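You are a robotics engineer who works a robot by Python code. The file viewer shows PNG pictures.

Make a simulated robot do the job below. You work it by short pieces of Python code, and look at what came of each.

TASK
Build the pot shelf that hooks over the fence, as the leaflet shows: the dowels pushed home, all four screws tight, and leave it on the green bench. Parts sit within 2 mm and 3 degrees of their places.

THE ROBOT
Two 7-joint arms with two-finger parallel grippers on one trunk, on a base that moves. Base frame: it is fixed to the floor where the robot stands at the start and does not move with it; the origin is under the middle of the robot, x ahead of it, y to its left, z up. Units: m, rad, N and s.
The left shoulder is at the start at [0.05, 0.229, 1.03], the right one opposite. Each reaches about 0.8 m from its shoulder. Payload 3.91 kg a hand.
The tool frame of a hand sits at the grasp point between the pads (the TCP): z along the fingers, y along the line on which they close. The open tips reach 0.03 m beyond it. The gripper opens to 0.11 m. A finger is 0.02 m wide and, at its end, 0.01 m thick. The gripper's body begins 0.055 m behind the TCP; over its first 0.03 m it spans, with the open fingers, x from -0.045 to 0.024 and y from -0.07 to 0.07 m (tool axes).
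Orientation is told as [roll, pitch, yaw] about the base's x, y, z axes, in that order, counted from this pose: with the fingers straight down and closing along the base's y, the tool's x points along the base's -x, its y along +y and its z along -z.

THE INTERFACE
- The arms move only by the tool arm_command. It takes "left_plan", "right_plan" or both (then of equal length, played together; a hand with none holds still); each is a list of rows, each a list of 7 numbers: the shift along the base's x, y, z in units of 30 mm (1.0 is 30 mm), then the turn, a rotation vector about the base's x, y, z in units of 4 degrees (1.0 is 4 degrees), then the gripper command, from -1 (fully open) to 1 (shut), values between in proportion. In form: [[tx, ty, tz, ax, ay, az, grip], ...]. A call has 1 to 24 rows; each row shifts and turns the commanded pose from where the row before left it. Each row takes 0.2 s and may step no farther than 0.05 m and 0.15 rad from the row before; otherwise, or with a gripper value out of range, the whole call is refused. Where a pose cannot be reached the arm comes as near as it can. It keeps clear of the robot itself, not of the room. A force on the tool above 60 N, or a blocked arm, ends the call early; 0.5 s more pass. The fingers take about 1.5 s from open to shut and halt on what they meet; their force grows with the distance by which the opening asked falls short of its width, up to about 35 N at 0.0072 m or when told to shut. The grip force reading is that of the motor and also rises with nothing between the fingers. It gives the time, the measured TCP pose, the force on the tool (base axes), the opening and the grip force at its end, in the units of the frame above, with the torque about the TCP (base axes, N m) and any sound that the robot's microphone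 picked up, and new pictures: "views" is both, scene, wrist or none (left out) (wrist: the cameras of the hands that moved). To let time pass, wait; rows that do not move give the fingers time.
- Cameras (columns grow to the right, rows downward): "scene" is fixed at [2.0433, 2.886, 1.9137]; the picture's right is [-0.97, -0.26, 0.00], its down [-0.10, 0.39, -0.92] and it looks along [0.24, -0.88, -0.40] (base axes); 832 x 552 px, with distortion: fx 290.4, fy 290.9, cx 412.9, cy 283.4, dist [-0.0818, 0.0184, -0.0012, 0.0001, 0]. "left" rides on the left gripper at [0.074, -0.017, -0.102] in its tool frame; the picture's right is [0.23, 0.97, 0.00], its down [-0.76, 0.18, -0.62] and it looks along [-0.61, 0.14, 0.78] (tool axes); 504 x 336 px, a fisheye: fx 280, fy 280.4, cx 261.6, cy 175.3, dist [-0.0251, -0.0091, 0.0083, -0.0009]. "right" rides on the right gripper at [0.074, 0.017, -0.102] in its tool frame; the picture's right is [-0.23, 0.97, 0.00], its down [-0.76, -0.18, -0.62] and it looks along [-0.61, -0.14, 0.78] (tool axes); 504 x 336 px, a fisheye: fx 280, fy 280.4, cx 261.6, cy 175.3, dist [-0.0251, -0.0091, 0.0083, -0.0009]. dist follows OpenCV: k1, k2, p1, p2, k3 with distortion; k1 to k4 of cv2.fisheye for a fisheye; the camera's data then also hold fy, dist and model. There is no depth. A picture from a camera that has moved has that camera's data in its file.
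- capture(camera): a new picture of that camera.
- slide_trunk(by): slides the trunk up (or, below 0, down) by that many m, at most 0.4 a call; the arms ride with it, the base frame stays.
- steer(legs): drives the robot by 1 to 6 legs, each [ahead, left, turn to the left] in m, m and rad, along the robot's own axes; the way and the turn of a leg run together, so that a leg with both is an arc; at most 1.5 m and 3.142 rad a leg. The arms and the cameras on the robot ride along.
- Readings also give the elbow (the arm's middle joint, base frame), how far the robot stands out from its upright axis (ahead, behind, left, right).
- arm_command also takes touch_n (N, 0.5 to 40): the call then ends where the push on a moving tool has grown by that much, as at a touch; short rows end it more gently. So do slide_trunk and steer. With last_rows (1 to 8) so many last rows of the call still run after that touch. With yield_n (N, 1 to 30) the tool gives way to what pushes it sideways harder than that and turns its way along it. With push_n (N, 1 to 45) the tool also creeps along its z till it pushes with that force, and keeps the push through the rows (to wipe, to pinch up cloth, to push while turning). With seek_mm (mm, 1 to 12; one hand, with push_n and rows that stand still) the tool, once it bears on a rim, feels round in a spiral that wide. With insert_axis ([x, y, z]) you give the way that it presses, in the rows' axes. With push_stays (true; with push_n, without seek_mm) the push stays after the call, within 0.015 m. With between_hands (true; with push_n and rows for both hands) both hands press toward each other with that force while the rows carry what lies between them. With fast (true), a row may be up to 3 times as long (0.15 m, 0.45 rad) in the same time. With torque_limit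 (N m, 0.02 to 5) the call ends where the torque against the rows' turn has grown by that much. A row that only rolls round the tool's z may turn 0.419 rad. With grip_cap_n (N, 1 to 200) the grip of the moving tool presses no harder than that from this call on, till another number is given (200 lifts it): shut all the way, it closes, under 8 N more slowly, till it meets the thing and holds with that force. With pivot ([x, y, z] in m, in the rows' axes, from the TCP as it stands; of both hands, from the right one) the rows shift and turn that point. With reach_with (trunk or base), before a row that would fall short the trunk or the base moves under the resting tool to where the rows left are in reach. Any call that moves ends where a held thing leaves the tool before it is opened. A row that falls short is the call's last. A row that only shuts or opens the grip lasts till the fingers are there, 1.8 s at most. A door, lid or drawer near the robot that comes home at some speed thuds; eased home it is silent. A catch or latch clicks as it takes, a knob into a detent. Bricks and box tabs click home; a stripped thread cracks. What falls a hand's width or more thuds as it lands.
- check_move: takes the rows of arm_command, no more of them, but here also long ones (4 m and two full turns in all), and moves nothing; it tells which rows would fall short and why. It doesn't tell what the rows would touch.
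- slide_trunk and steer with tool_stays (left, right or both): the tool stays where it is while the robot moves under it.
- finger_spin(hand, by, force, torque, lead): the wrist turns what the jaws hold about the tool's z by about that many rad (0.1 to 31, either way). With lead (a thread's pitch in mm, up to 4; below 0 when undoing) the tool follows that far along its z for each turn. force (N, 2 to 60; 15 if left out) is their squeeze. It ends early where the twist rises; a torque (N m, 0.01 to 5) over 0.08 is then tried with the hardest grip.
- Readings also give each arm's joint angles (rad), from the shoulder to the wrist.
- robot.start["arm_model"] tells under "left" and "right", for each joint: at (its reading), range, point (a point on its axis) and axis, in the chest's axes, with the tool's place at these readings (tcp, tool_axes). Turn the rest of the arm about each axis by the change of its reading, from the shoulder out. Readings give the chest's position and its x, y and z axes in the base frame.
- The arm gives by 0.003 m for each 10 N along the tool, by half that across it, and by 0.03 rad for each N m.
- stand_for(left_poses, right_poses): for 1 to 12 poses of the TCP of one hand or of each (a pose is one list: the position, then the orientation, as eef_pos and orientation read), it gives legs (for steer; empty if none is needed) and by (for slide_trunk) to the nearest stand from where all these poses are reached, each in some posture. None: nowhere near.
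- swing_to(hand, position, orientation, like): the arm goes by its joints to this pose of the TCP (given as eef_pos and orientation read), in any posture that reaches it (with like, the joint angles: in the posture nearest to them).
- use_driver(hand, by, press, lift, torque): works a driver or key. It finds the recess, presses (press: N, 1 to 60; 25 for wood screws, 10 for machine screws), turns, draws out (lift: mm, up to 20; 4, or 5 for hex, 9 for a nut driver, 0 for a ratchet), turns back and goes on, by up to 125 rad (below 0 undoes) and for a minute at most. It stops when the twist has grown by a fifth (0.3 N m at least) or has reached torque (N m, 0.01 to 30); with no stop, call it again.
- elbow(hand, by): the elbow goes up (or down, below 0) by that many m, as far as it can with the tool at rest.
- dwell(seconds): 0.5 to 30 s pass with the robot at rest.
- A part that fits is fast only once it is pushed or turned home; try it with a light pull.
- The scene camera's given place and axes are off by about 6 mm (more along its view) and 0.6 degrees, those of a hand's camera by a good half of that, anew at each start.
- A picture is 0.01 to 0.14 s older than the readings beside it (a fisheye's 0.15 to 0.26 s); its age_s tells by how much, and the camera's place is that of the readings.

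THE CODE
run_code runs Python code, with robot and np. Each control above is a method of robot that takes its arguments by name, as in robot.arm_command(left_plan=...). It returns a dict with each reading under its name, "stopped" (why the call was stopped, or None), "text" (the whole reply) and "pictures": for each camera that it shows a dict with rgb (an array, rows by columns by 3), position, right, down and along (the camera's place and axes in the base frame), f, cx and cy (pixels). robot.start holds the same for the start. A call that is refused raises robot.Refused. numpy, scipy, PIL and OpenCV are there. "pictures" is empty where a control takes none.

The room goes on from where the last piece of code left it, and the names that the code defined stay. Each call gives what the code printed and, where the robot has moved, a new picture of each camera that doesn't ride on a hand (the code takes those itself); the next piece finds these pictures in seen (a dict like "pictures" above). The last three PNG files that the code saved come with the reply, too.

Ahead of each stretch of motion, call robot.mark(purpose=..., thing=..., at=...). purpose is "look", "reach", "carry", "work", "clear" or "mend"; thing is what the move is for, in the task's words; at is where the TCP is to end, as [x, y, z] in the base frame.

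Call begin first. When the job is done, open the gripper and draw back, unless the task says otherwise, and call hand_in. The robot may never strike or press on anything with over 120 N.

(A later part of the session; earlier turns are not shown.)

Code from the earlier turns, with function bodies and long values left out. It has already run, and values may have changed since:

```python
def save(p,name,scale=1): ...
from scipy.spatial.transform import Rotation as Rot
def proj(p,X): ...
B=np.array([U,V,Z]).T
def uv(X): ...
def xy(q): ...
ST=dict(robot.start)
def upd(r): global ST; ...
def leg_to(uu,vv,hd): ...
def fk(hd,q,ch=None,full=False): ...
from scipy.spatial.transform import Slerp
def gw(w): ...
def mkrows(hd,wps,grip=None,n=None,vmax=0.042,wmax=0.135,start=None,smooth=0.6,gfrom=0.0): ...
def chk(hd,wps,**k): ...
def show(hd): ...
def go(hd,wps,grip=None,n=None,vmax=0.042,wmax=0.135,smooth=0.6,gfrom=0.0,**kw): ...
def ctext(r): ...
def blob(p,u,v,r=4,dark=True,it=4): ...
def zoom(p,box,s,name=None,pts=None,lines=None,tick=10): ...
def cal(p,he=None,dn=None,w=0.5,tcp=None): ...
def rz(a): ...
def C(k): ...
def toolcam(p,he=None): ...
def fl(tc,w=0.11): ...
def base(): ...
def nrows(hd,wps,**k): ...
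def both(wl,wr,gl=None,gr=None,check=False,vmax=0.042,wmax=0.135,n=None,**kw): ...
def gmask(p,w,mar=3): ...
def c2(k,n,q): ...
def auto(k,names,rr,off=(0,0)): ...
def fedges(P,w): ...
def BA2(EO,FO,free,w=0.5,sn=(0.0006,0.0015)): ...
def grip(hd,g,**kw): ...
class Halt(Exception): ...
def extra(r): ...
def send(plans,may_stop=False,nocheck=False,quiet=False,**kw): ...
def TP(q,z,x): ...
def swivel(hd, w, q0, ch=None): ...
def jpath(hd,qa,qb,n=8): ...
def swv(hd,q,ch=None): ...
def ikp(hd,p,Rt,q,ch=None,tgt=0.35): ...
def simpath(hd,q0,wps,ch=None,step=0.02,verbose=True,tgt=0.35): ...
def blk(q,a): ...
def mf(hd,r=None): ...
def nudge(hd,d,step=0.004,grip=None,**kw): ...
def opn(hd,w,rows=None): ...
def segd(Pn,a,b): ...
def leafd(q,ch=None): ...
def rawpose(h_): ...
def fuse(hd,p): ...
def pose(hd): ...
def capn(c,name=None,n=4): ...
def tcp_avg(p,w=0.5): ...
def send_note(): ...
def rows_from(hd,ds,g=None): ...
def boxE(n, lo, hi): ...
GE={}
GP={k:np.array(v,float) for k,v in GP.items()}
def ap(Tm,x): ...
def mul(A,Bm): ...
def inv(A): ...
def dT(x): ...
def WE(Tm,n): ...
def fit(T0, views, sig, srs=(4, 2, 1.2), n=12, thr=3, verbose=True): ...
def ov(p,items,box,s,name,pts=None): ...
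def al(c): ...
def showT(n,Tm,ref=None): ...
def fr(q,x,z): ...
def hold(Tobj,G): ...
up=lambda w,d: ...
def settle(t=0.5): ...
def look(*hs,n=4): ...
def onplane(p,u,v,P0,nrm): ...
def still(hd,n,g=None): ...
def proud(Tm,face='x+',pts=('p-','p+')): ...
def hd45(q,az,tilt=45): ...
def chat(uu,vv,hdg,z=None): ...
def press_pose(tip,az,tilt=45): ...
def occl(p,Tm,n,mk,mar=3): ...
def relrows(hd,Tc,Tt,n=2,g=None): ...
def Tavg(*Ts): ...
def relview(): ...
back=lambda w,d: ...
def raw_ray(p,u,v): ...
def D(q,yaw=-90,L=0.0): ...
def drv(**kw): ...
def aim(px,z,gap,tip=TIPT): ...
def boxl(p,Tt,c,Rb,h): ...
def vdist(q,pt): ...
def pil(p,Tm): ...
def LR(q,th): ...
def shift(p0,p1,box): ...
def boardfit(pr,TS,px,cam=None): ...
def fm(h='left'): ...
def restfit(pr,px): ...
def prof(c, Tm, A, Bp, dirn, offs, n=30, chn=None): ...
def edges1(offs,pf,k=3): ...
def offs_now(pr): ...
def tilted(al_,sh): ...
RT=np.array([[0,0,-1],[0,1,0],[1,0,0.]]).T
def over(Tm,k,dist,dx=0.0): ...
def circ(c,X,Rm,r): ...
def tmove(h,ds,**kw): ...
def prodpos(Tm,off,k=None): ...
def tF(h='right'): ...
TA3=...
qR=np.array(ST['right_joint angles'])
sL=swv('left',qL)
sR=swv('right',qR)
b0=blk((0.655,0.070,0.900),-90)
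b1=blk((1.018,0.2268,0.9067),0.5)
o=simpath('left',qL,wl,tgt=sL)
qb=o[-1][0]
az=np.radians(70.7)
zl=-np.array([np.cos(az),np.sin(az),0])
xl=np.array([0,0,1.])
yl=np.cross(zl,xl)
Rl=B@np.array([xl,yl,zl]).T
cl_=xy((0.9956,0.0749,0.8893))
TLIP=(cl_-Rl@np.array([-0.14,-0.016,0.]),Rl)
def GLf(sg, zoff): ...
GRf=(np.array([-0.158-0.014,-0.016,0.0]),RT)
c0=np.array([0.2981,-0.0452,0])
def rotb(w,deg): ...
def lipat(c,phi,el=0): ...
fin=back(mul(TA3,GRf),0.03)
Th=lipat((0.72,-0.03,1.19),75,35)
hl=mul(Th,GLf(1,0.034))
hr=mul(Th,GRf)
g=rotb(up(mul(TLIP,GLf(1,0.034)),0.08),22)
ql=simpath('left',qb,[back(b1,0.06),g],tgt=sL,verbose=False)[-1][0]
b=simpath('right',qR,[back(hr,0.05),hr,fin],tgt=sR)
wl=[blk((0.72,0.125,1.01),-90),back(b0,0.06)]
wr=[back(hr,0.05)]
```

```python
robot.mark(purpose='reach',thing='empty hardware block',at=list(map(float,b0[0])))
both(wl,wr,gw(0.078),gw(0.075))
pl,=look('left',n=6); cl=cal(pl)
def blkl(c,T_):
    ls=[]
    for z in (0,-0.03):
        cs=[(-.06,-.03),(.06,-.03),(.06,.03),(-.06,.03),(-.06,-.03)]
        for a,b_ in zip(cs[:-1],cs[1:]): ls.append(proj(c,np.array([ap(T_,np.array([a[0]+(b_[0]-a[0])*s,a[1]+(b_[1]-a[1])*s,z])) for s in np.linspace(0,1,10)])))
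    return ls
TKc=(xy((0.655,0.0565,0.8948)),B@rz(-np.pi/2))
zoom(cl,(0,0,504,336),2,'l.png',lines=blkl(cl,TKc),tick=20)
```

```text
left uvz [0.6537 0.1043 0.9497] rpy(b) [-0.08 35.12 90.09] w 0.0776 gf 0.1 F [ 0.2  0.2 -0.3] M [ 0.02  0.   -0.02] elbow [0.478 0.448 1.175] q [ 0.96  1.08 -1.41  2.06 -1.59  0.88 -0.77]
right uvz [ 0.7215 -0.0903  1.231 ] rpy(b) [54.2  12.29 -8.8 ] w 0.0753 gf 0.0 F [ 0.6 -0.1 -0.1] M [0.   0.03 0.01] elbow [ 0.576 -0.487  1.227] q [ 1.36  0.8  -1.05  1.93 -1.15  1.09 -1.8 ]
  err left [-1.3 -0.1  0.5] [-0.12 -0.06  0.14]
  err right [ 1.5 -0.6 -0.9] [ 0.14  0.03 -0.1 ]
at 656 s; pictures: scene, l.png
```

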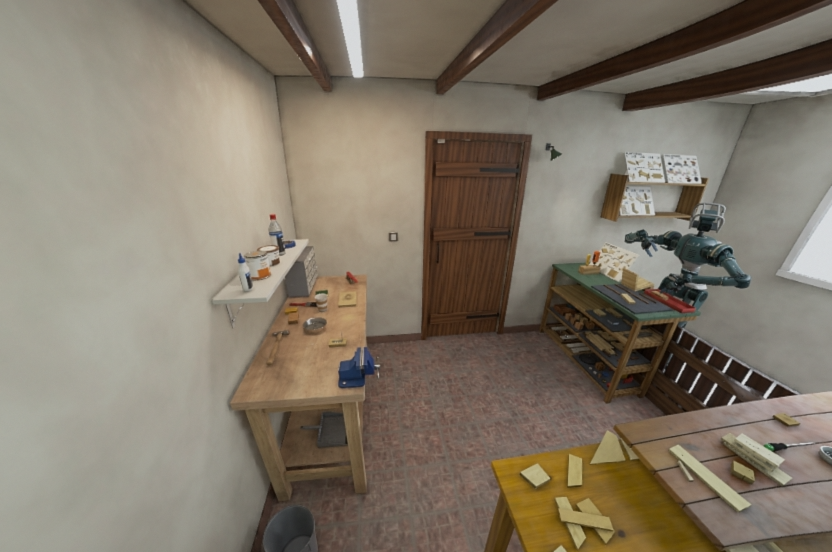

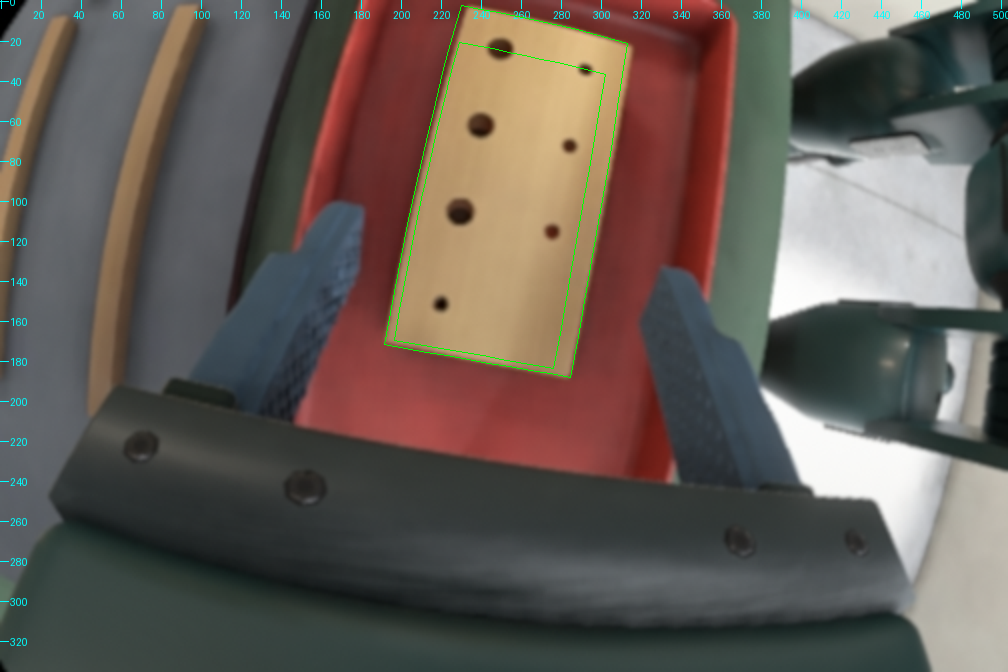

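```python
go('left',[b0],vmax=0.025)
grip('left',1.0)
pL,RL=pose('left'); GK=mul(inv((pL,RL)),TKc); GK[0][1]=0
assert 0.055<ST['left_width']<0.063
home=hold((xy((1.0316,0.2269,0.9018)),B@rz(np.radians(0.5))),GK); print(uv(home[0]))
robot.mark(purpose='carry',thing='empty hardware block back to its place',at=list(map(float,home[0])))
go('left',[up(b0,0.05),blk((0.72,0.12,0.975),-70),blk((0.88,0.20,0.97),-25),up(home,0.035),up(home,0.006)],vmax=0.036)
r=nudge('left',(0,0,-0.010),step=0.002,touch_n=3,may_stop=True)
pl,=look('left'); save(pl,'l.png',2); show('left'); print(uv(np.array(ST['left_mean force'])))
```

```text
left uvz [0.656  0.0702 0.898 ] rpy(b) [-0.01 35.09 90.07] w 0.0776 gf 0.1 F [-0.4  0.4  1. ] M [0.02 0.   0.01] elbow [0.501 0.419 1.14 ] q [ 0.88  0.93 -1.46  1.95 -1.72  0.81 -0.72]
  err mm [ 1.   0.2 -2. ] deg [-0.09 -0.01  0.07]
left uvz [0.656  0.0703 0.898 ] rpy(b) [ 0.02 35.09 90.12] w 0.0594 gf 35.6 F [-0.2 -0.9 -1.1] M [ 0.01 -0.    0.01] elbow [0.501 0.419 1.14 ] q [ 0.88  0.93 -1.46  1.95 -1.72  0.81 -0.72]
[1.0178 0.2268 0.905 ]
left uvz [1.0179 0.2259 0.9128] rpy(b) [  -0.19   34.91 -179.7 ] w 0.0594 gf 35.3 F [-0.2 -0.4 -0.5] M [-0.03  0.    0.01] elbow [0.621 0.263 1.152] q [ 1.15  0.32 -1.26  0.55 -2.11  0.73  0.3 ]
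  err mm [ 0.1 -0.8  1.8] deg [ 0.17  0.18 -0.2 ]
NOTE: stopped in row 5 (left hand): the force on the tool changed by as much as was asked; the commanded pose now lies on the row's line, as far along as the tool got ["stopped in row 5 (left hand): the force on the tool changed by as much as was asked; the commanded pose now lies on the row's line, as far along as the tool got"]
left uvz [1.0184 0.2263 0.9059] rpy(b) [   0.     35.07 -179.56] w 0.0594 gf 35.1 F [-0.5  0.3  0.9] M [-0.06 -0.08  0.01] elbow [0.622 0.258 1.151] q [ 1.14  0.3  -1.25  0.5  -2.09  0.7   0.28]
left uvz [1.0185 0.2263 0.906 ] rpy(b) [  -0.04   35.07 -179.62] w 0.0594 gf 34.7 F [-0.   0.2 -0.3] M [-0.03 -0.09  0.03] elbow [0.622 0.258 1.151] q [ 1.14  0.3  -1.25  0.5  -2.1   0.7   0.28]
[-0.1704  0.2896  0.17  ]
at 665 s; pictures: scene, l.png
```

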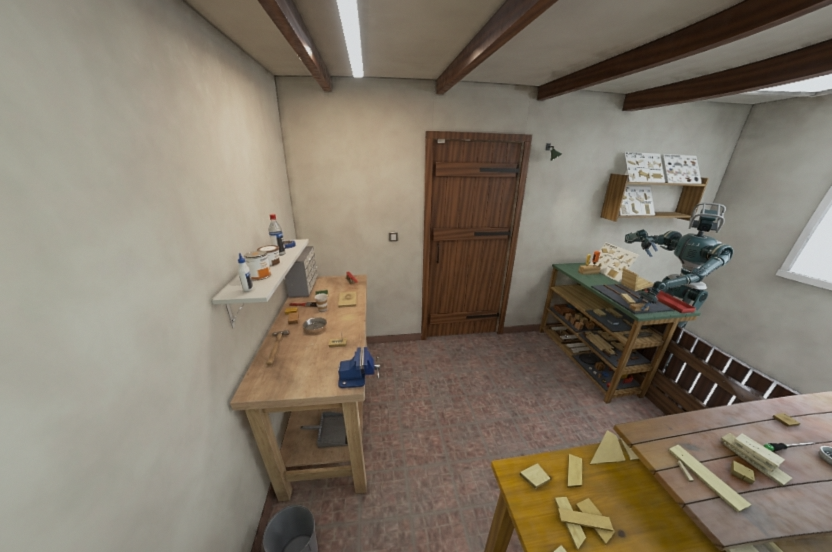

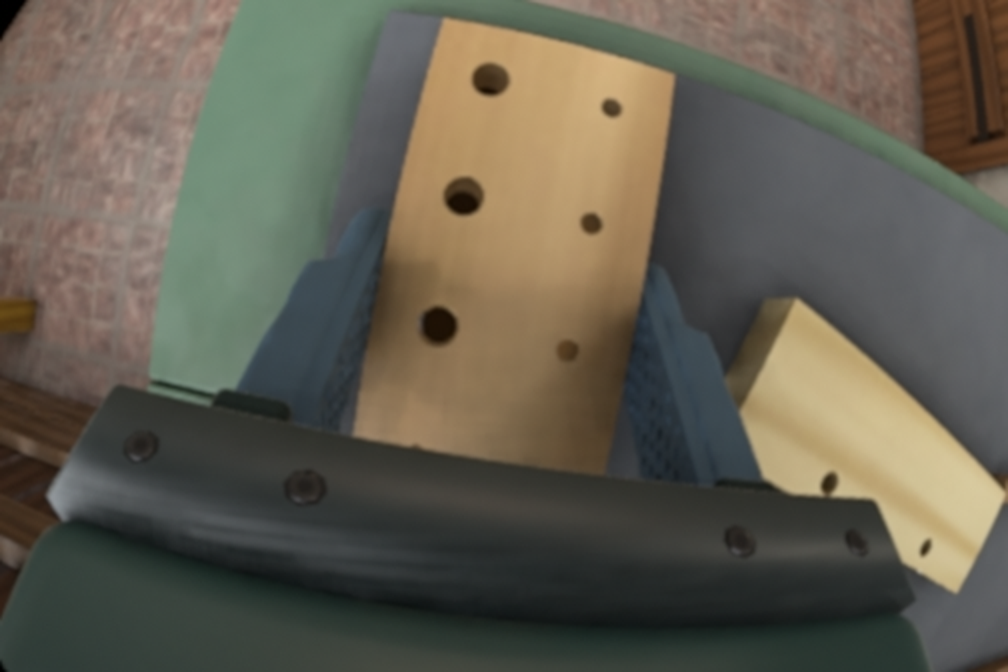

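```python
robot.mark(purpose='clear',thing='hardware block',at=list(map(float,back(pose('left'),0.06)[0])))
opn('left',0.074)
gl=mul(TLIP,GLf(1,0.034)); g=rotb(up(gl,0.065),22)
robot.mark(purpose='reach',thing='lip',at=list(map(float,gl[0])))
go('left',[up(back(pose('left'),0.045),0.012),g],vmax=0.035)
lg=leg_to(0.298,-0.045,np.radians(-21.6)); print(lg)
```

```text
left uvz [0.9012 0.2924 0.9673] rpy(b) [ 0.15 -0.36 92.71] w 0.0738 gf 0.1 F [1.  0.6 0.5] M [ 0.04 -0.04  0.02] elbow [0.605 0.336 1.202] q [ 1.31  0.57 -1.4   0.8  -1.76  1.44 -1.31]
  err mm [-0.2 -1.1 -0. ] deg [0.35 0.16 0.01]
[-0.00017822613698981313, 0.00015777655026223038, -0.3835653904720794]
at 669 s; pictures: scene
```

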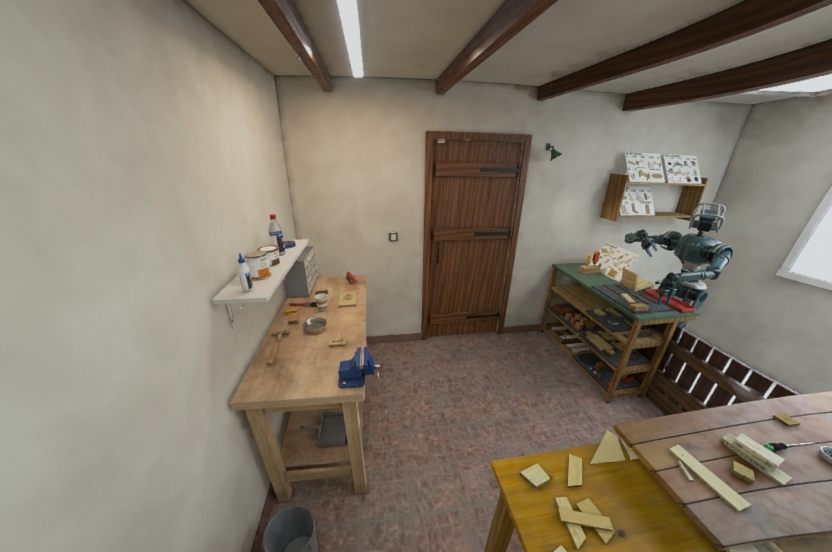

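```python
r=upd(robot.steer(legs=[[0.0,0.0,lg[2]]])); print(r['stopped'],extra(r)); base(); show('left'); show('right')
pl,=look('left',n=8); cl=cal(pl)
ov(cl,[(TLIP,al('L')+['f+','f-'])],(0,0,504,336),2,'l.png')
```

```text
None []
base uv [ 0.2988 -0.0458] hd -21.62 chest z 1.2665 t 670.2
left uvz [0.9838 0.0427 0.968 ] rpy(b) [ 0.01 -0.29 70.92] w 0.0738 gf 0.1 F [ 0.2  0.2 -0.1] M [ 0.01 -0.01  0.01] elbow [0.728 0.193 1.201] q [ 1.31  0.58 -1.4   0.81 -1.76  1.44 -1.3 ]
right uvz [ 0.6748 -0.245   1.2318] rpy(b) [ 54.11  12.46 -30.87] w 0.0753 gf 0.0 F [-0.5 -0.7  0. ] M [0.03 0.02 0.04] elbow [ 0.39  -0.555  1.229] q [ 1.35  0.8  -1.06  1.93 -1.16  1.09 -1.8 ]
at 671 s; pictures: scene, l.png
```

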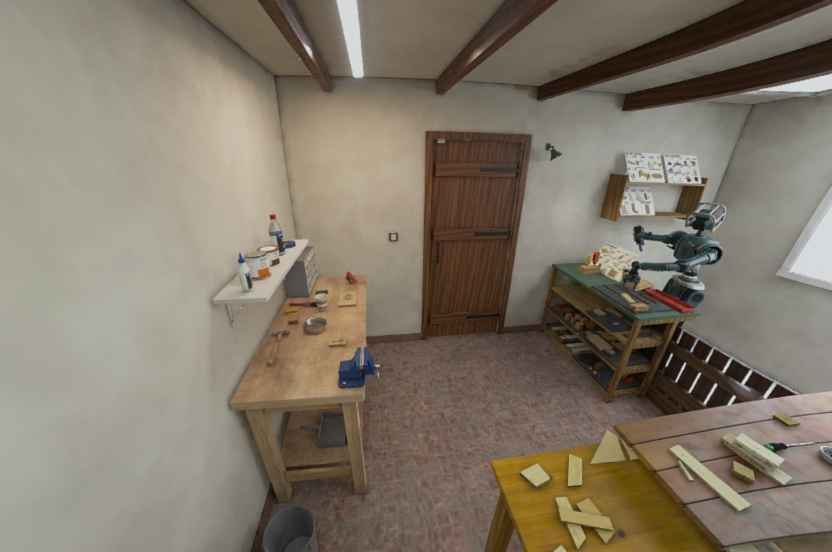

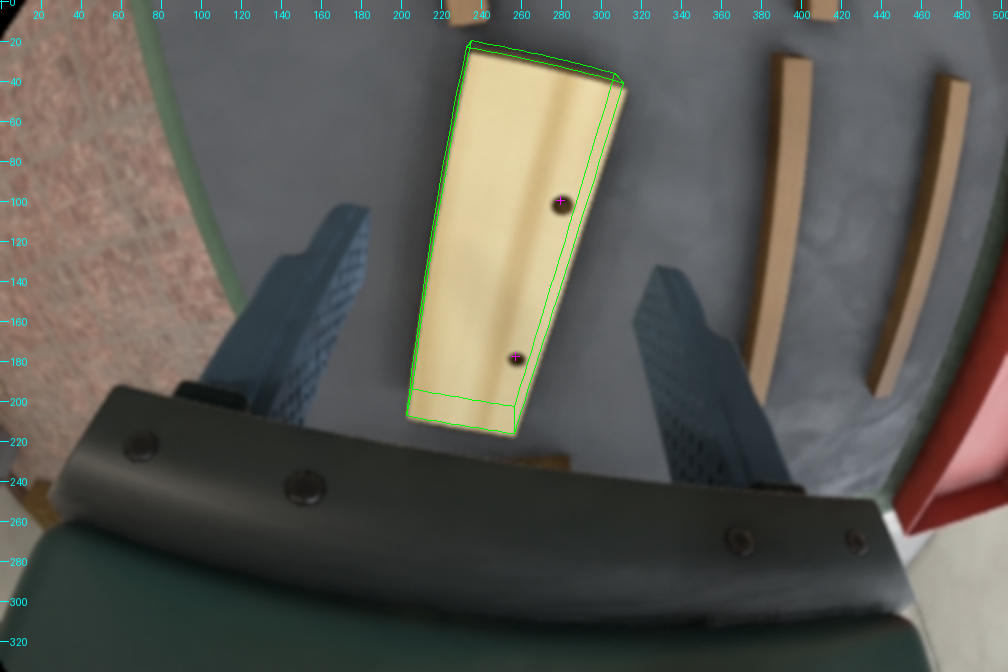

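```python
print(al('L'))
hs={'f+':blob(pl,280.5,101.8,6),'f-':blob(pl,257.4,178.7,5)}; print(hs)
TLIP2=fit(TLIP,[(cl,['Lx+y-','Lx+y+','Lx+z-','Lx+z+'],hs,None)],[.0005,.003,.003,.02,1e-4,1e-4]); showT('lip',TLIP2,TLIP)
gl=mul(TLIP2,GLf(1,0.034))
go('left',[up(gl,0.02),up(gl,0.0007)],vmax=0.025)
grip('left',1.0)
pl,=look('left',n=6); cl=cal(pl); show('left')
ov(cl,[(TLIP2,al('L')+['f+','f-'])],(0,0,504,336),2,'l.png')
```

```text
['Ly-z-', 'Ly-z+', 'Ly+z-', 'Ly+z+', 'Lx-z-', 'Lx-z+', 'Lx+z-', 'Lx+z+', 'Lx-y-', 'Lx-y+', 'Lx+y-', 'Lx+y+']
{'f+': (280.72288573966875, 102.24709426098636), 'f-': (257.92336943450937, 179.38891040643043)}
fit d mm [ 0.25  0.98 -1.66] deg [-0.32  0.    0.  ] sd [0.28 0.11 0.16] [0.13 0.01 0.01] {(0, 'f+'): (0.08, -0.0), (0, 'f-'): (0.04, 0.3), (0, 'Lx+y-'): (0.21, 0.07, 12), (0, 'Lx+y+'): (-0.32, 0.09, 12), (0, 'Lx+z-'): (-0.06, 0.08, 12), (0, 'Lx+z+'): (-0.05, 0.04, 12)}
lip mm [ 0.25  0.98 -1.66] deg [-0.32  0.    0.  ]
left uvz [0.9842 0.0449 0.9031] rpy(b) [ 0.05 -0.25 70.32] w 0.0738 gf 0.0 F [-1.   0.2  0.3] M [ 0.    0.01 -0.01] elbow [0.723 0.171 1.172] q [ 1.22  0.5  -1.4   0.64 -1.76  1.32 -1.39]
  err mm [ 0.5  0.2 -0.2] deg [ 0.25 -0.03 -0.06]
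left uvz [0.9843 0.0451 0.9032] rpy(b) [ 0.02 -0.27 70.29] w 0.0493 gf 34.9 F [ 0.3  0.1 -0.3] M [ 0.01 -0.    0.  ] elbow [0.723 0.173 1.174] q [ 1.22  0.5  -1.4   0.65 -1.76  1.32 -1.39]
left uvz [0.9843 0.0451 0.9032] rpy(b) [ 0.02 -0.27 70.29] w 0.0493 gf 34.8 F [-0.2  0.7  0.2] M [-0.01  0.04  0.03] elbow [0.723 0.173 1.174] q [ 1.22  0.5  -1.4   0.65 -1.76  1.32 -1.39]
at 674 s; pictures: scene, l.png
```

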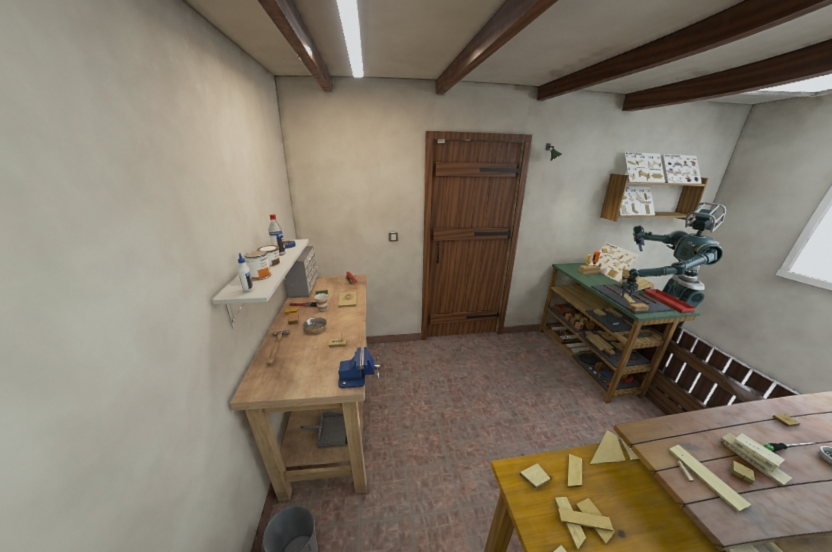

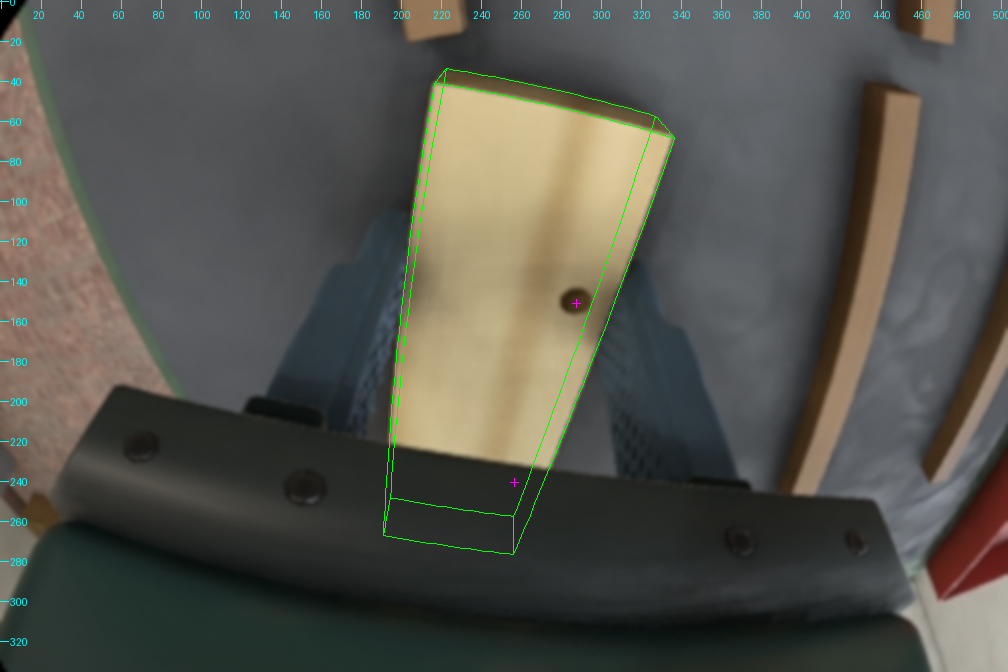

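```python
GLL=mul(inv(pose('left')),TLIP2); print(GLL[0])
robot.mark(purpose='carry',thing='lip, to the other hand to turn it over',at=list(map(float,hl[0])))
go('left',[up(pose('left'),0.075)],vmax=0.03)
lg=leg_to(0.298,-0.045,np.radians(0.4)); print(lg)
r=upd(robot.steer(legs=[[0.0,0.0,lg[2]]])); print(r['stopped'],extra(r)); base(); show('left'); show('right')
pR=pose('right'); Th=mul(back(pR,-0.05),inv(GRf)); hl=hold(Th,GLL)
mid=(xy((0.83,0.19,1.08)),Slerp([0,1],Rot.from_matrix([pose('left')[1],hl[1]]))(0.55).as_matrix())
wl=[mid,back(hl,0.06),hl]
simpath('left',ST['left_joint angles'],wl,tgt=swv('left',np.array(ST['left_joint angles'])))
print(ctext(chk('left',wl)), len(mkrows('left',wl)))
print([uv(w[1][:,2]).round(2) for w in wl],[uv(w[1][:,0]).round(2) for w in wl])
```

```text
[-0.034   0.0164 -0.1262]
left uvz [0.9845 0.0444 0.9774] rpy(b) [ 0.03 -0.17 70.32] w 0.0493 gf 35.3 F [ 0.6  0.9 -0.2] M [-0.02  0.05 -0.01] elbow [0.728 0.199 1.206] q [ 1.32  0.59 -1.4   0.83 -1.75  1.46 -1.31]
  err mm [ 0.2 -0.8 -0.9] deg [-0.09  0.05  0.02]
[-0.0009000266081281707, 0.0006248558149230699, 0.3854070449666731]
None []
base uv [ 0.2985 -0.0469] hd 0.09 chest z 1.2665 t 676.6
left uvz [0.9011 0.293  0.9771] rpy(b) [ 0.07 -0.2  92.16] w 0.0493 gf 34.7 F [ 0.1 -0.   0. ] M [-0.04 -0.02  0.03] elbow [0.609 0.341 1.207] q [ 1.32  0.59 -1.4   0.83 -1.75  1.46 -1.31]
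right uvz [ 0.7215 -0.0915  1.2322] rpy(b) [54.18 12.43 -9.02] w 0.0753 gf 0.1 F [ 0.3 -0.6 -0.7] M [ 0.05 -0.01  0.02] elbow [ 0.578 -0.485  1.226] q [ 1.35  0.8  -1.06  1.93 -1.16  1.09 -1.8 ]
   [0.83 0.19 1.08] q [ 1.49  0.46 -2.17  0.5  -0.    1.99 -0.9 ] err 0.0358 elbow [0.63 0.31 1.23]
   [0.75 0.03 1.14] q [ 0.93  0.73 -1.41  1.5   0.43  1.18 -0.49] err 0.0132 elbow [0.54 0.38 1.12]
   [ 0.75 -0.02  1.17] q [ 1.05  0.67 -1.49  1.57  0.55  1.05 -0.57] err 0.0001 elbow [0.57 0.36 1.14]
left hand would fall short: row 5, 6, 7, 8, 9, 10, 11 (row 5: the arm is stretched; short by 0.005 m and 0.052 rad; another posture of the arm reaches the last pose; with reach_with the robot looks for a place from which the rows are in reach) 22
[array([-0.54, -0.79, -0.28]), array([-0.01, -0.82,  0.57]), array([-0.01, -0.82,  0.57])] [array([ 0.74, -0.61,  0.3 ]), array([ 0.96, -0.16, -0.21]), array([ 0.96, -0.16, -0.21])]
at 677 s; pictures: scene
```

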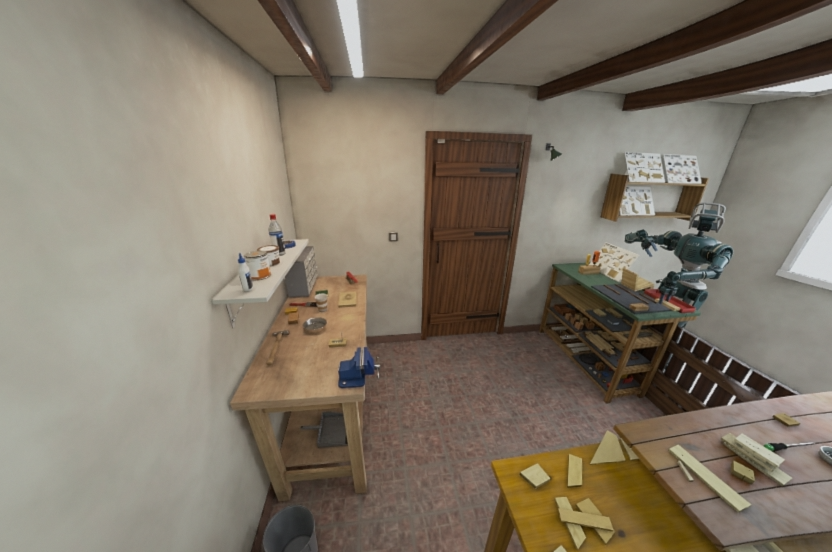

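```python
q0=np.array(ST['left_joint angles']); q1=simpath('left',q0,[LR((0.80,0.15,1.10),20),back(hl,0.06)],tgt=-0.2)[-1][0]
wl=[fk('left',q0+(q1-q0)*s) for s in (0.25,0.5,0.75)]+[back(hl,0.06),hl]
for w in wl:
    Tl=mul(w,GLL); print(uv(w[0]).round(3),uv(w[1][:,2]).round(2),[uv(ap(Tl,np.array([-0.149,-0.016,z]))).round(2) for z in(-0.08,0.08)])
print(ctext(chk('left',wl)), len(mkrows('left',wl)))
```

```text
[0.8  0.15 1.1 ] q [ 0.92  0.91 -1.08  1.31 -0.31  1.25 -1.37] err 0.0002 elbow [0.51 0.42 1.15]
   [0.75 0.03 1.14] q [ 0.86  0.72 -1.3   1.5   0.35  1.16 -0.43] err 0.0 elbow [0.54 0.37 1.11]
[0.847 0.164 0.961] [-0.15 -0.52 -0.84] [array([0.81, 0.25, 0.89]), array([0.86, 0.11, 0.96])]
[0.79  0.07  1.003] [-0.27 -0.87 -0.41] [array([0.71, 0.1 , 0.92]), array([0.81, 0.03, 1.02])]
[0.756 0.027 1.075] [-0.24 -0.96  0.13] [array([0.65, 0.03, 1.04]), array([ 0.79, -0.  ,  1.09])]
[0.754 0.031 1.136] [-0.01 -0.82  0.57] [array([0.64, 0.03, 1.17]), array([0.8 , 0.01, 1.14])]
[ 0.754 -0.018  1.17 ] [-0.01 -0.82  0.57] [array([ 0.64, -0.02,  1.21]), array([ 0.8 , -0.04,  1.17])]
every row is in reach 23
at 677 s; pictures: scene
```

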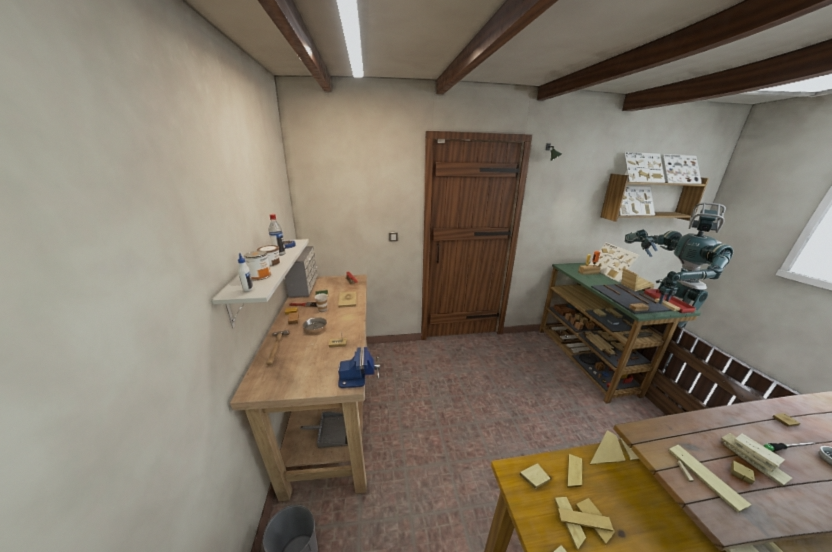

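```python
wl=[(wl[0][0]+xy((-0.005,0.045,0.075)),wl[0][1]),(wl[1][0]+xy((0,0.06,0.08)),wl[1][1]),(wl[2][0]+xy((0.005,0.05,0.04)),wl[2][1]),back(hl,0.05),hl]
rows=mkrows('left',wl); p,Rm=pose('left'); lo=[]
for r_ in rows:
    p=p+np.array(r_[:3])*0.03; Rm=Rot.from_rotvec(np.array(r_[3:6])*np.radians(4)).as_matrix()@Rm
    Tl=mul((p,Rm),GLL); lo.append(min(uv(ap(Tl,np.array([x,y,z])))[2] for x in(-.158,-.14) for y in(-.041,.009) for z in(-.08,.08)))
print(len(rows),np.round(lo,3))
assert min(lo)>0.935
send({'left':rows})
pr,pl=look('right','left',n=8); cr=cal(pr); Tl=mul(pose('left'),GLL); showT('lip vs plan',Tl,mul(back(pose('right'),-0.05),inv(GRf)))
ov(cr,[(Tl,al('L'))],(0,0,504,336),2,'r.png')
```

```text
22 [0.945 0.944 0.944 0.946 0.948 0.952 0.958 0.965 0.975 0.985 0.997 1.011
 1.026 1.042 1.057 1.075 1.092 1.111 1.116 1.121 1.137 1.148]
left uvz [ 0.7538 -0.0184  1.1711] rpy(b) [125.73 -12.28 170.82] w 0.0493 gf 34.8 F [ 0.1 -0.3 -1.3] M [-0.01 -0.01 -0.02] elbow [0.522 0.327 1.052] q [ 0.64  0.52 -0.87  1.58 -0.07  0.95 -0.12]
lip vs plan mm [-1.64  1.05  0.16] deg [0.09 0.06 0.15]
at 682 s; pictures: scene, r.png
```

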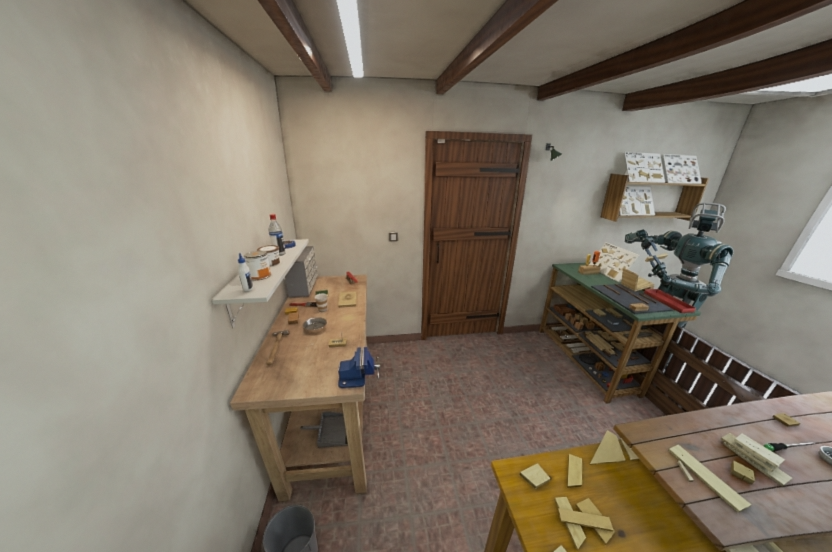

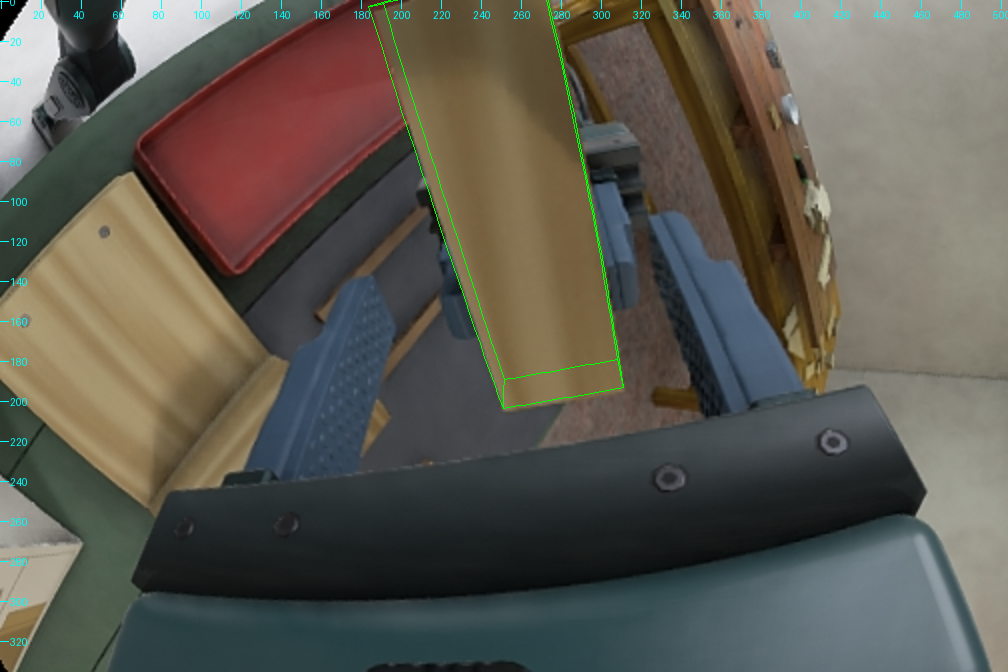

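```python
Tl2=fit(Tl,[(cr,['Lx-y-','Lx-y+','Lx-z+'],{},None)],[.001,.002,.002,.008,.008,.008]); showT('lip',Tl2,Tl)
GRf=(np.array([-0.158-0.0145,-0.016,-0.020]),RT)
hr=mul(Tl2,GRf)
robot.mark(purpose='reach',thing='lip, from its plain side',at=list(map(float,hr[0])))
go('right',[back(hr,0.02),hr],vmax=0.02)
grip('right',1.0)
pr,pl=look('right','left',n=6); show('right'); show('left')
Tl=mul(pose('left'),GLL); ov(cal(pr),[(Tl,al('L'))],(0,0,504,336),2,'r.png'); ov(cal(pl),[(Tl,al('L')+['f+','f-'])],(0,0,504,336),2,'l.png')
```

```text
fit d mm [-0.33  0.47  1.8 ] deg [ 0.3   0.02 -0.06] sd [0.63 1.   0.82] [0.16 0.41 0.37] {(0, 'Lx-y-'): (-0.0, 0.11, 12), (0, 'Lx-y+'): (0.0, 0.24, 10), (0, 'Lx-z+'): (-0.02, 0.16, 12)}
lip mm [-0.33  0.47  1.8 ] deg [ 0.3   0.02 -0.06]
right uvz [ 0.7058 -0.0482  1.2103] rpy(b) [54.13 12.92 -8.99] w 0.0753 gf 0.0 F [0.7 0.1 0.2] M [-0.01 -0.02 -0.04] elbow [ 0.59  -0.461  1.218] q [ 1.34  0.71 -1.12  1.98 -1.28  1.   -1.68]
  err mm [ 1.4 -0.3  0.8] deg [-0.08  0.19  0.2 ]
right uvz [ 0.7058 -0.0486  1.2098] rpy(b) [54.   13.02 -9.06] w 0.0494 gf 34.5 F [0.5 0.2 0.6] M [-0.04 -0.01 -0.01] elbow [ 0.59  -0.461  1.218] q [ 1.34  0.72 -1.12  1.98 -1.28  1.   -1.68]
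right uvz [ 0.7058 -0.0487  1.2098] rpy(b) [53.96 13.02 -9.06] w 0.0494 gf 34.7 F [-0.9 -0.7 -0.3] M [-0.03  0.02  0.03] elbow [ 0.59  -0.461  1.218] q [ 1.34  0.72 -1.12  1.98 -1.28  1.01 -1.68]
left uvz [ 0.754  -0.0181  1.171 ] rpy(b) [125.74 -12.26 170.77] w 0.0493 gf 35.0 F [ 1.   0.6 -0.4] M [-0.04  0.04 -0.04] elbow [0.52  0.326 1.051] q [ 0.64  0.52 -0.87  1.58 -0.07  0.95 -0.12]
at 685 s; pictures: scene, r.png, l.png
```

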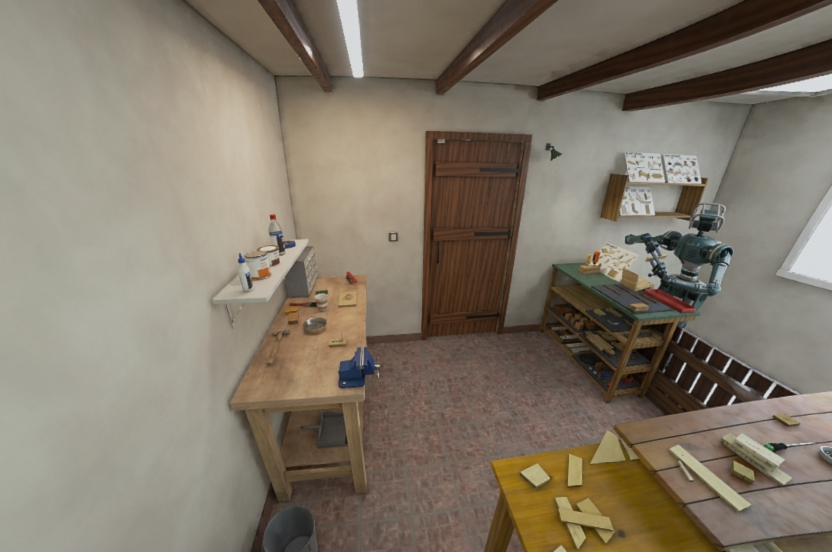

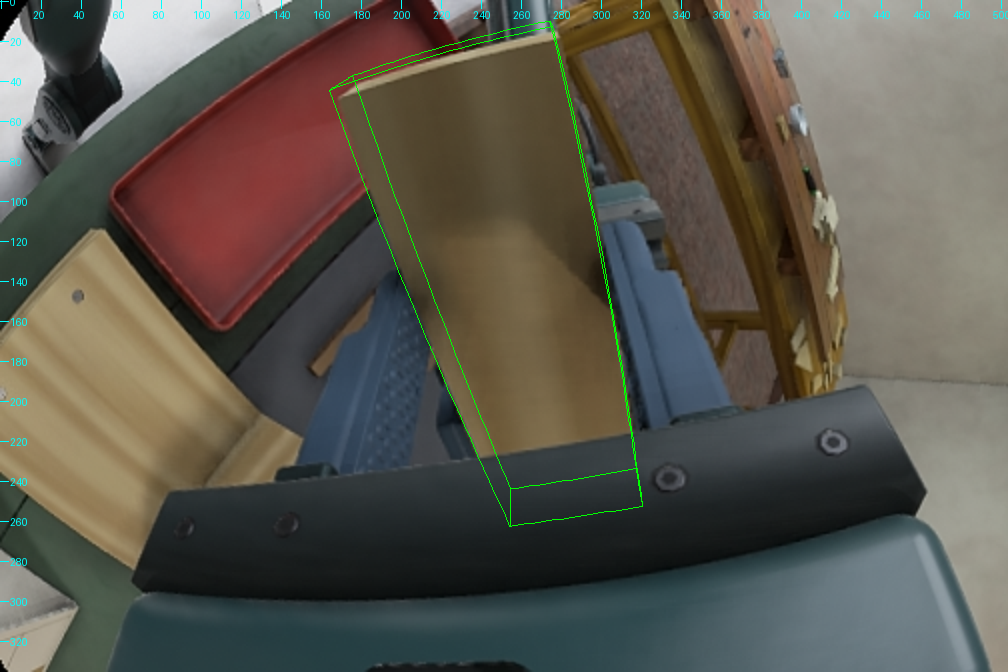

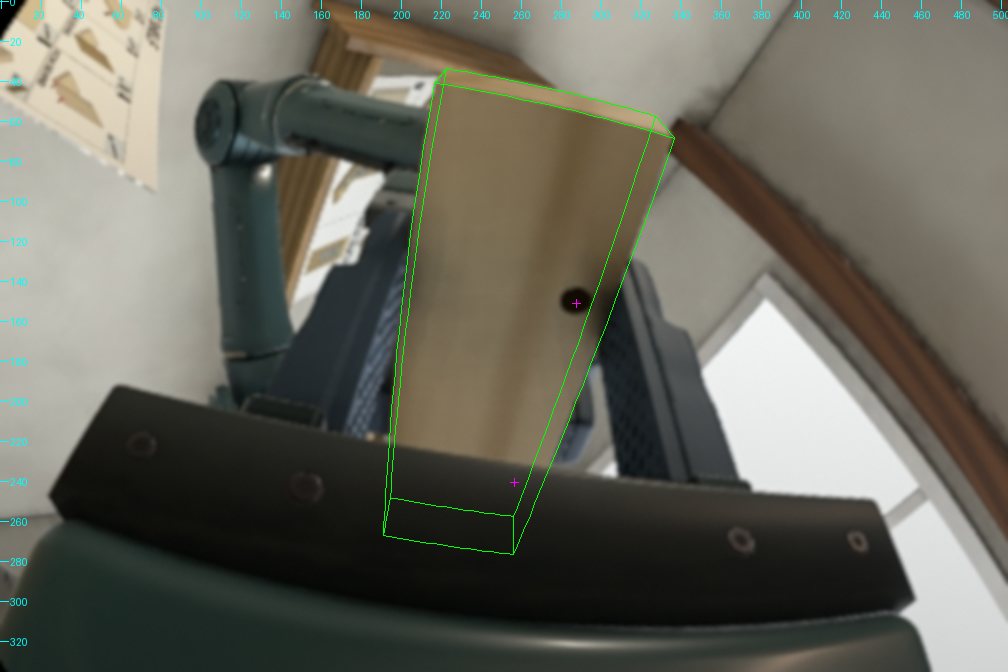

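```python
robot.mark(purpose='clear',thing='lip (left hand lets go)',at=list(map(float,back(pose('left'),0.05)[0])))
opn('left',0.068)
pr=capn('right',n=8); tc=toolcam(pr)
GLR0=mul(inv(pose('right')),mul(pose('left'),GLL)); GLR0=(GLR0[0]+np.array([-0.002,0,0]),GLR0[1])
def WEt(Tm,nm): return ap(Tm,GE[nm][0]),ap(Tm,GE[nm][1])
cr=cal(pr); Tl3=fit(mul(pose('right'),GLR0),[(cr,['Lx-y-','Lx-y+','Lx-z-'],{},None)],[.001,.002,.003,.008,.008,.008]); GLR=mul(inv(pose('right')),Tl3); showT('in hand vs plan',GLR,inv(GRf))
ov(cr,[(Tl3,['Lx-y-','Lx-y+','Lx-z-','Lx+z-'])],(150,0,330,130),7,'a.png')
hov=hold(mul(TA3,(np.array([-0.017,0,0]),np.eye(3))),GLR)
a8=np.radians(8); zt=np.array([-np.sin(a8),0,np.cos(a8)]); xt=np.array([-np.cos(a8),0,-np.sin(a8)])
watch=mul(TA3,(np.array([-0.109,0,-0.139]),np.array([xt,np.cross(zt,xt),zt]).T)); print(uv(watch[0]),uv(hov[0]))
pL=pose('left'); pR=pose('right')
sl=lambda a,b,s:Slerp([0,1],Rot.from_matrix([a,b]))(s).as_matrix()
wl=[back(pL,0.05),(xy((0.79,0.06,1.07)),sl(pL[1],watch[1],0.5)),back(watch,0.03),watch]
wr=[(xy((0.77,-0.10,1.17)),sl(pR[1],hov[1],0.5)),back(hov,0.025),hov]
n=22; ll=mkrows('left',wl,gw(0.05),n=n,gfrom=0.3); rr=[[0,0,0,0,0,0,1.0]]*4+mkrows('right',wr,n=n-4)
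def roll(h,rows):
    p,Rm=pose(h); out=[]
    for r_ in rows:
        p=p+np.array(r_[:3])*0.03; Rm=Rot.from_rotvec(np.array(r_[3:6])*np.radians(4)).as_matrix()@Rm; out.append((p,Rm))
    return out
LP=np.array([[x,y,z] for x in(-.158,-.14) for y in(-.041,-.016,.009) for z in np.linspace(-.08,.08,9)])
HP_=np.array([[x,y,z] for x in(-.01,.01) for y in(-.045,-.03,.03,.045) for z in(.028,0,-.03)]+[[x,y,-.055] for x in(-.045,.024) for y in(-.07,0,.07)]+[[.1,-.017,-.1]])
for a,b in zip(roll('left',ll),roll('right',rr)):
    A=np.array([ap(a,q) for q in HP_]); Bp=np.array([ap(mul(b,GLR),q) for q in LP]); Sp=np.array([ap(TA3,np.array([-0.152,0,z])) for z in np.linspace(-.08,.08,9)])
    print(round(float(np.linalg.norm(A[:,None]-Bp[None],axis=2).min()),3),round(float(np.linalg.norm(Sp[:,None]-Bp[None],axis=2).min()),3),end=' | ')
print(robot.check_move(left_plan=ll,right_plan=rr)['text'][:300], max(np.linalg.norm(r_[3:6])*np.radians(4) for r_ in ll+rr))
```

```text
fit d mm [-1.14  0.67 -0.49] deg [ 0.14 -0.21 -0.21] sd [0.58 1.11 1.11] [0.19 0.4  0.41] {(0, 'Lx-y-'): (-0.11, 0.23, 9), (0, 'Lx-y+'): (0.17, 0.56, 7), (0, 'Lx-z-'): (0.0, 0.13, 11)}
in hand vs plan mm [-0.18  0.63 -1.06] deg [-0.3  -0.5   0.11]
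[ 0.8153 -0.0017  0.9962] [ 0.8185 -0.123   1.0784]
0.004 0.117 | 0.025 0.117 | 0.04 0.117 | 0.049 0.117 | 0.058 0.112 | 0.068 0.103 | 0.076 0.095 | 0.083 0.088 | 0.089 0.081 | 0.093 0.076 | 0.095 0.072 | 0.094 0.068 | 0.092 0.064 | 0.089 0.06 | 0.087 0.055 | 0.087 0.051 | 0.089 0.045 | 0.089 0.041 | 0.089 0.039 | 0.084 0.033 | 0.063 0.018 | 0.047 0.01 | every row is in reach 0.1029730783830987
at 686 s; pictures: scene, a.png
```

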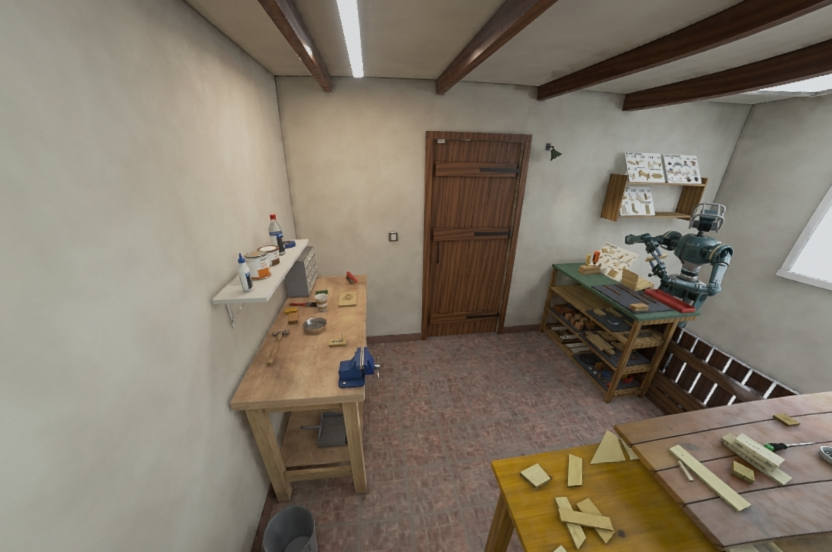

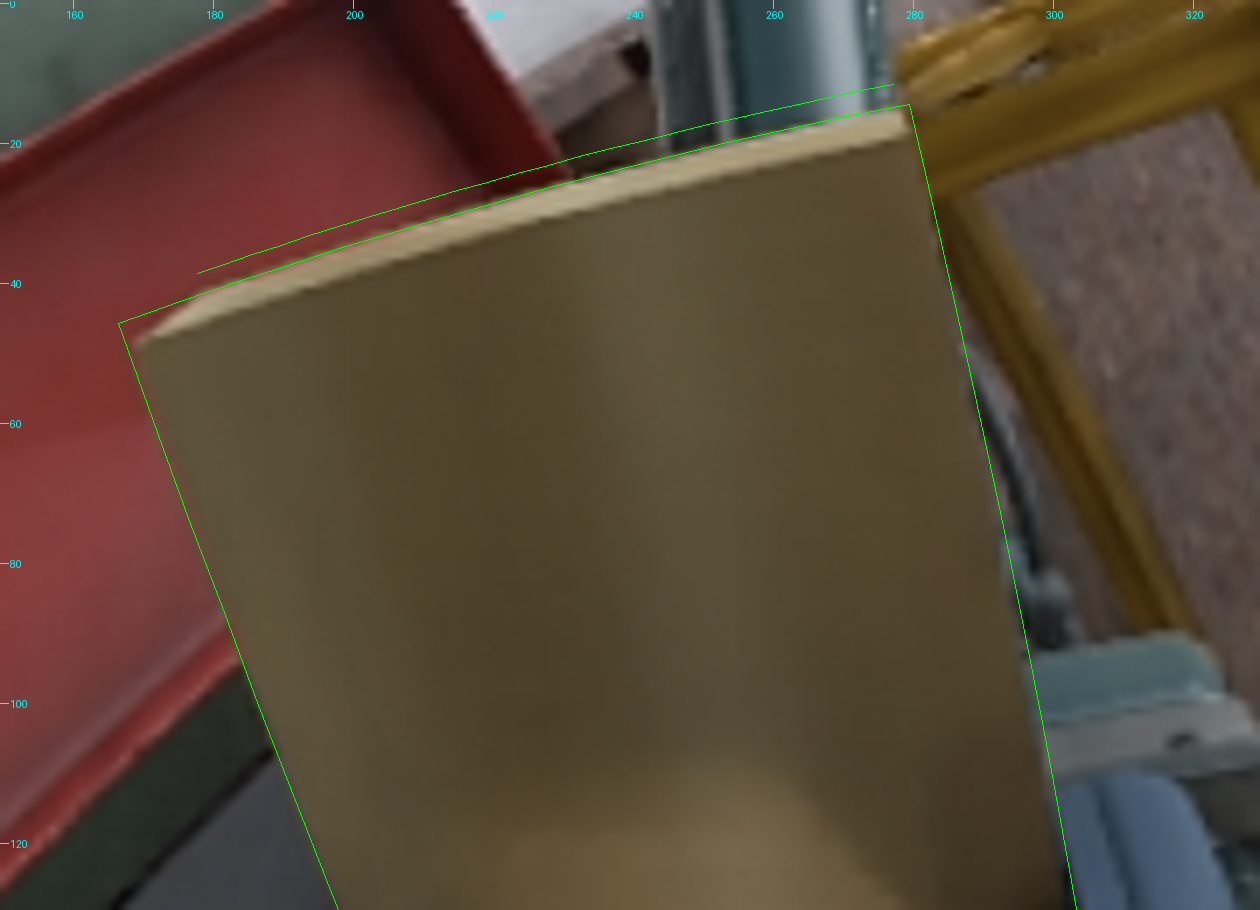

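```python
GP.update({'la':np.array([-0.158,-0.041,-0.08]),'lb':np.array([-0.158,0.009,-0.08]),'lc':np.array([-0.14,-0.041,-0.08]),'ld':np.array([-0.14,0.009,-0.08])})
T0_=mul(pose('right'),(GLR0[0]+np.array([-0.002,0,0]),GLR0[1]))
T0_=mul(T0_,(np.array([-0.149,-0.016,0.]),np.eye(3))); 
Tl3=fit(mul(pose('right'),(GLR0[0]+np.array([-0.002,0,0]),GLR0[1])),[(cr,['Lx-y-','Lx-y+','Lx-z-','Lx+z-'],{'la':(168.3,48.9),'lb':(279.6,18.3),'lc':(178.3,41.2)},None)],[.001,.002,.003,.008,.006,.006],srs=(2,1.5,1.2))
GLR=mul(inv(pose('right')),Tl3); showT('in hand vs plan',GLR,inv(GRf)); print([ap(GLR,GP[k]).round(4) for k in('f-','f+')])
ov(cr,[(Tl3,['Lx-y-','Lx-y+','Lx-z-','Lx+z-'])],(150,0,330,130),7,'a.png')
hov=hold(mul(TA3,(np.array([-0.018,0,0]),np.eye(3))),GLR)
wr=[(xy((0.77,-0.10,1.17)),sl(pR[1],hov[1],0.5)),back(hov,0.025),hov]
ll=mkrows('left',wl,gw(0.05),n=20,gfrom=0.3); rr=[[0,0,0,0,0,0,1.0]]*3+mkrows('right',wr,n=17)
print(max(np.linalg.norm(r_[3:6])*np.radians(4) for r_ in ll+rr))
robot.mark(purpose='carry',thing='lip onto the front dowels',at=list(map(float,hov[0])))
send({'left':ll,'right':rr})
pr,pl=look('right','left',n=8); cr=cal(pr); cl=cal(pl); Tl=mul(pose('right'),GLR); showT('lip vs shelf',Tl,TA3)
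save(pr,'r.png',2); ov(cl,[(TA3,['Sx-z-','Sy+z-','Sy-z-']),(Tl,['Lx-z-','Lx+z-','Ly+z-','Ly-z-'])],(200,0,400,120),6,'l.png')
```

```text
fit d mm [-0.34  0.37 -1.24] deg [ 0.27 -0.01 -0.21] sd [0.48 0.87 0.61] [0.11 0.22 0.31] {(0, 'la'): (-0.5, 0.12), (0, 'lb'): (0.34, 0.04), (0, 'lc'): (0.39, 0.2), (0, 'Lx-y-'): (-0.21, 0.18, 9), (0, 'Lx-y+'): (0.56, 0.73, 6), (0, 'Lx-z-'): (-0.24, 0.13, 12), (0, 'Lx+z-'): (0.05, 0.07, 12)}
in hand vs plan mm [0.62 0.33 0.18] deg [-0.17 -0.31  0.11]
[array([0.0156, 0.0159, 0.0333]), array([-0.0544,  0.0162,  0.0329])]
0.10938930211721876
left uvz [ 0.8144 -0.0009  0.9949] rpy(b) [ 121.18   74.78 -147.48] w 0.0506 gf 0.0 F [-0.1  0.6  1.1] M [-0.01  0.02 -0.01] elbow [0.527 0.281 1.032] q [ 0.62  0.36 -0.71  1.04 -0.71  1.2  -1.58]
right uvz [ 0.8167 -0.122   1.0795] rpy(b) [-12.78   0.15 -89.64] w 0.0494 gf 34.5 F [ 0.5 -0.8  0.5] M [ 0.03  0.01 -0.01] elbow [ 0.654 -0.341  1.271] q [ 1.59  0.28 -1.61  1.16 -1.37  1.69 -0.69]
lip vs shelf mm [-17.3   -0.94   0.94] deg [-0.28 -0.07  0.45]
at 691 s; pictures: scene, a.png, r.png, l.png
```

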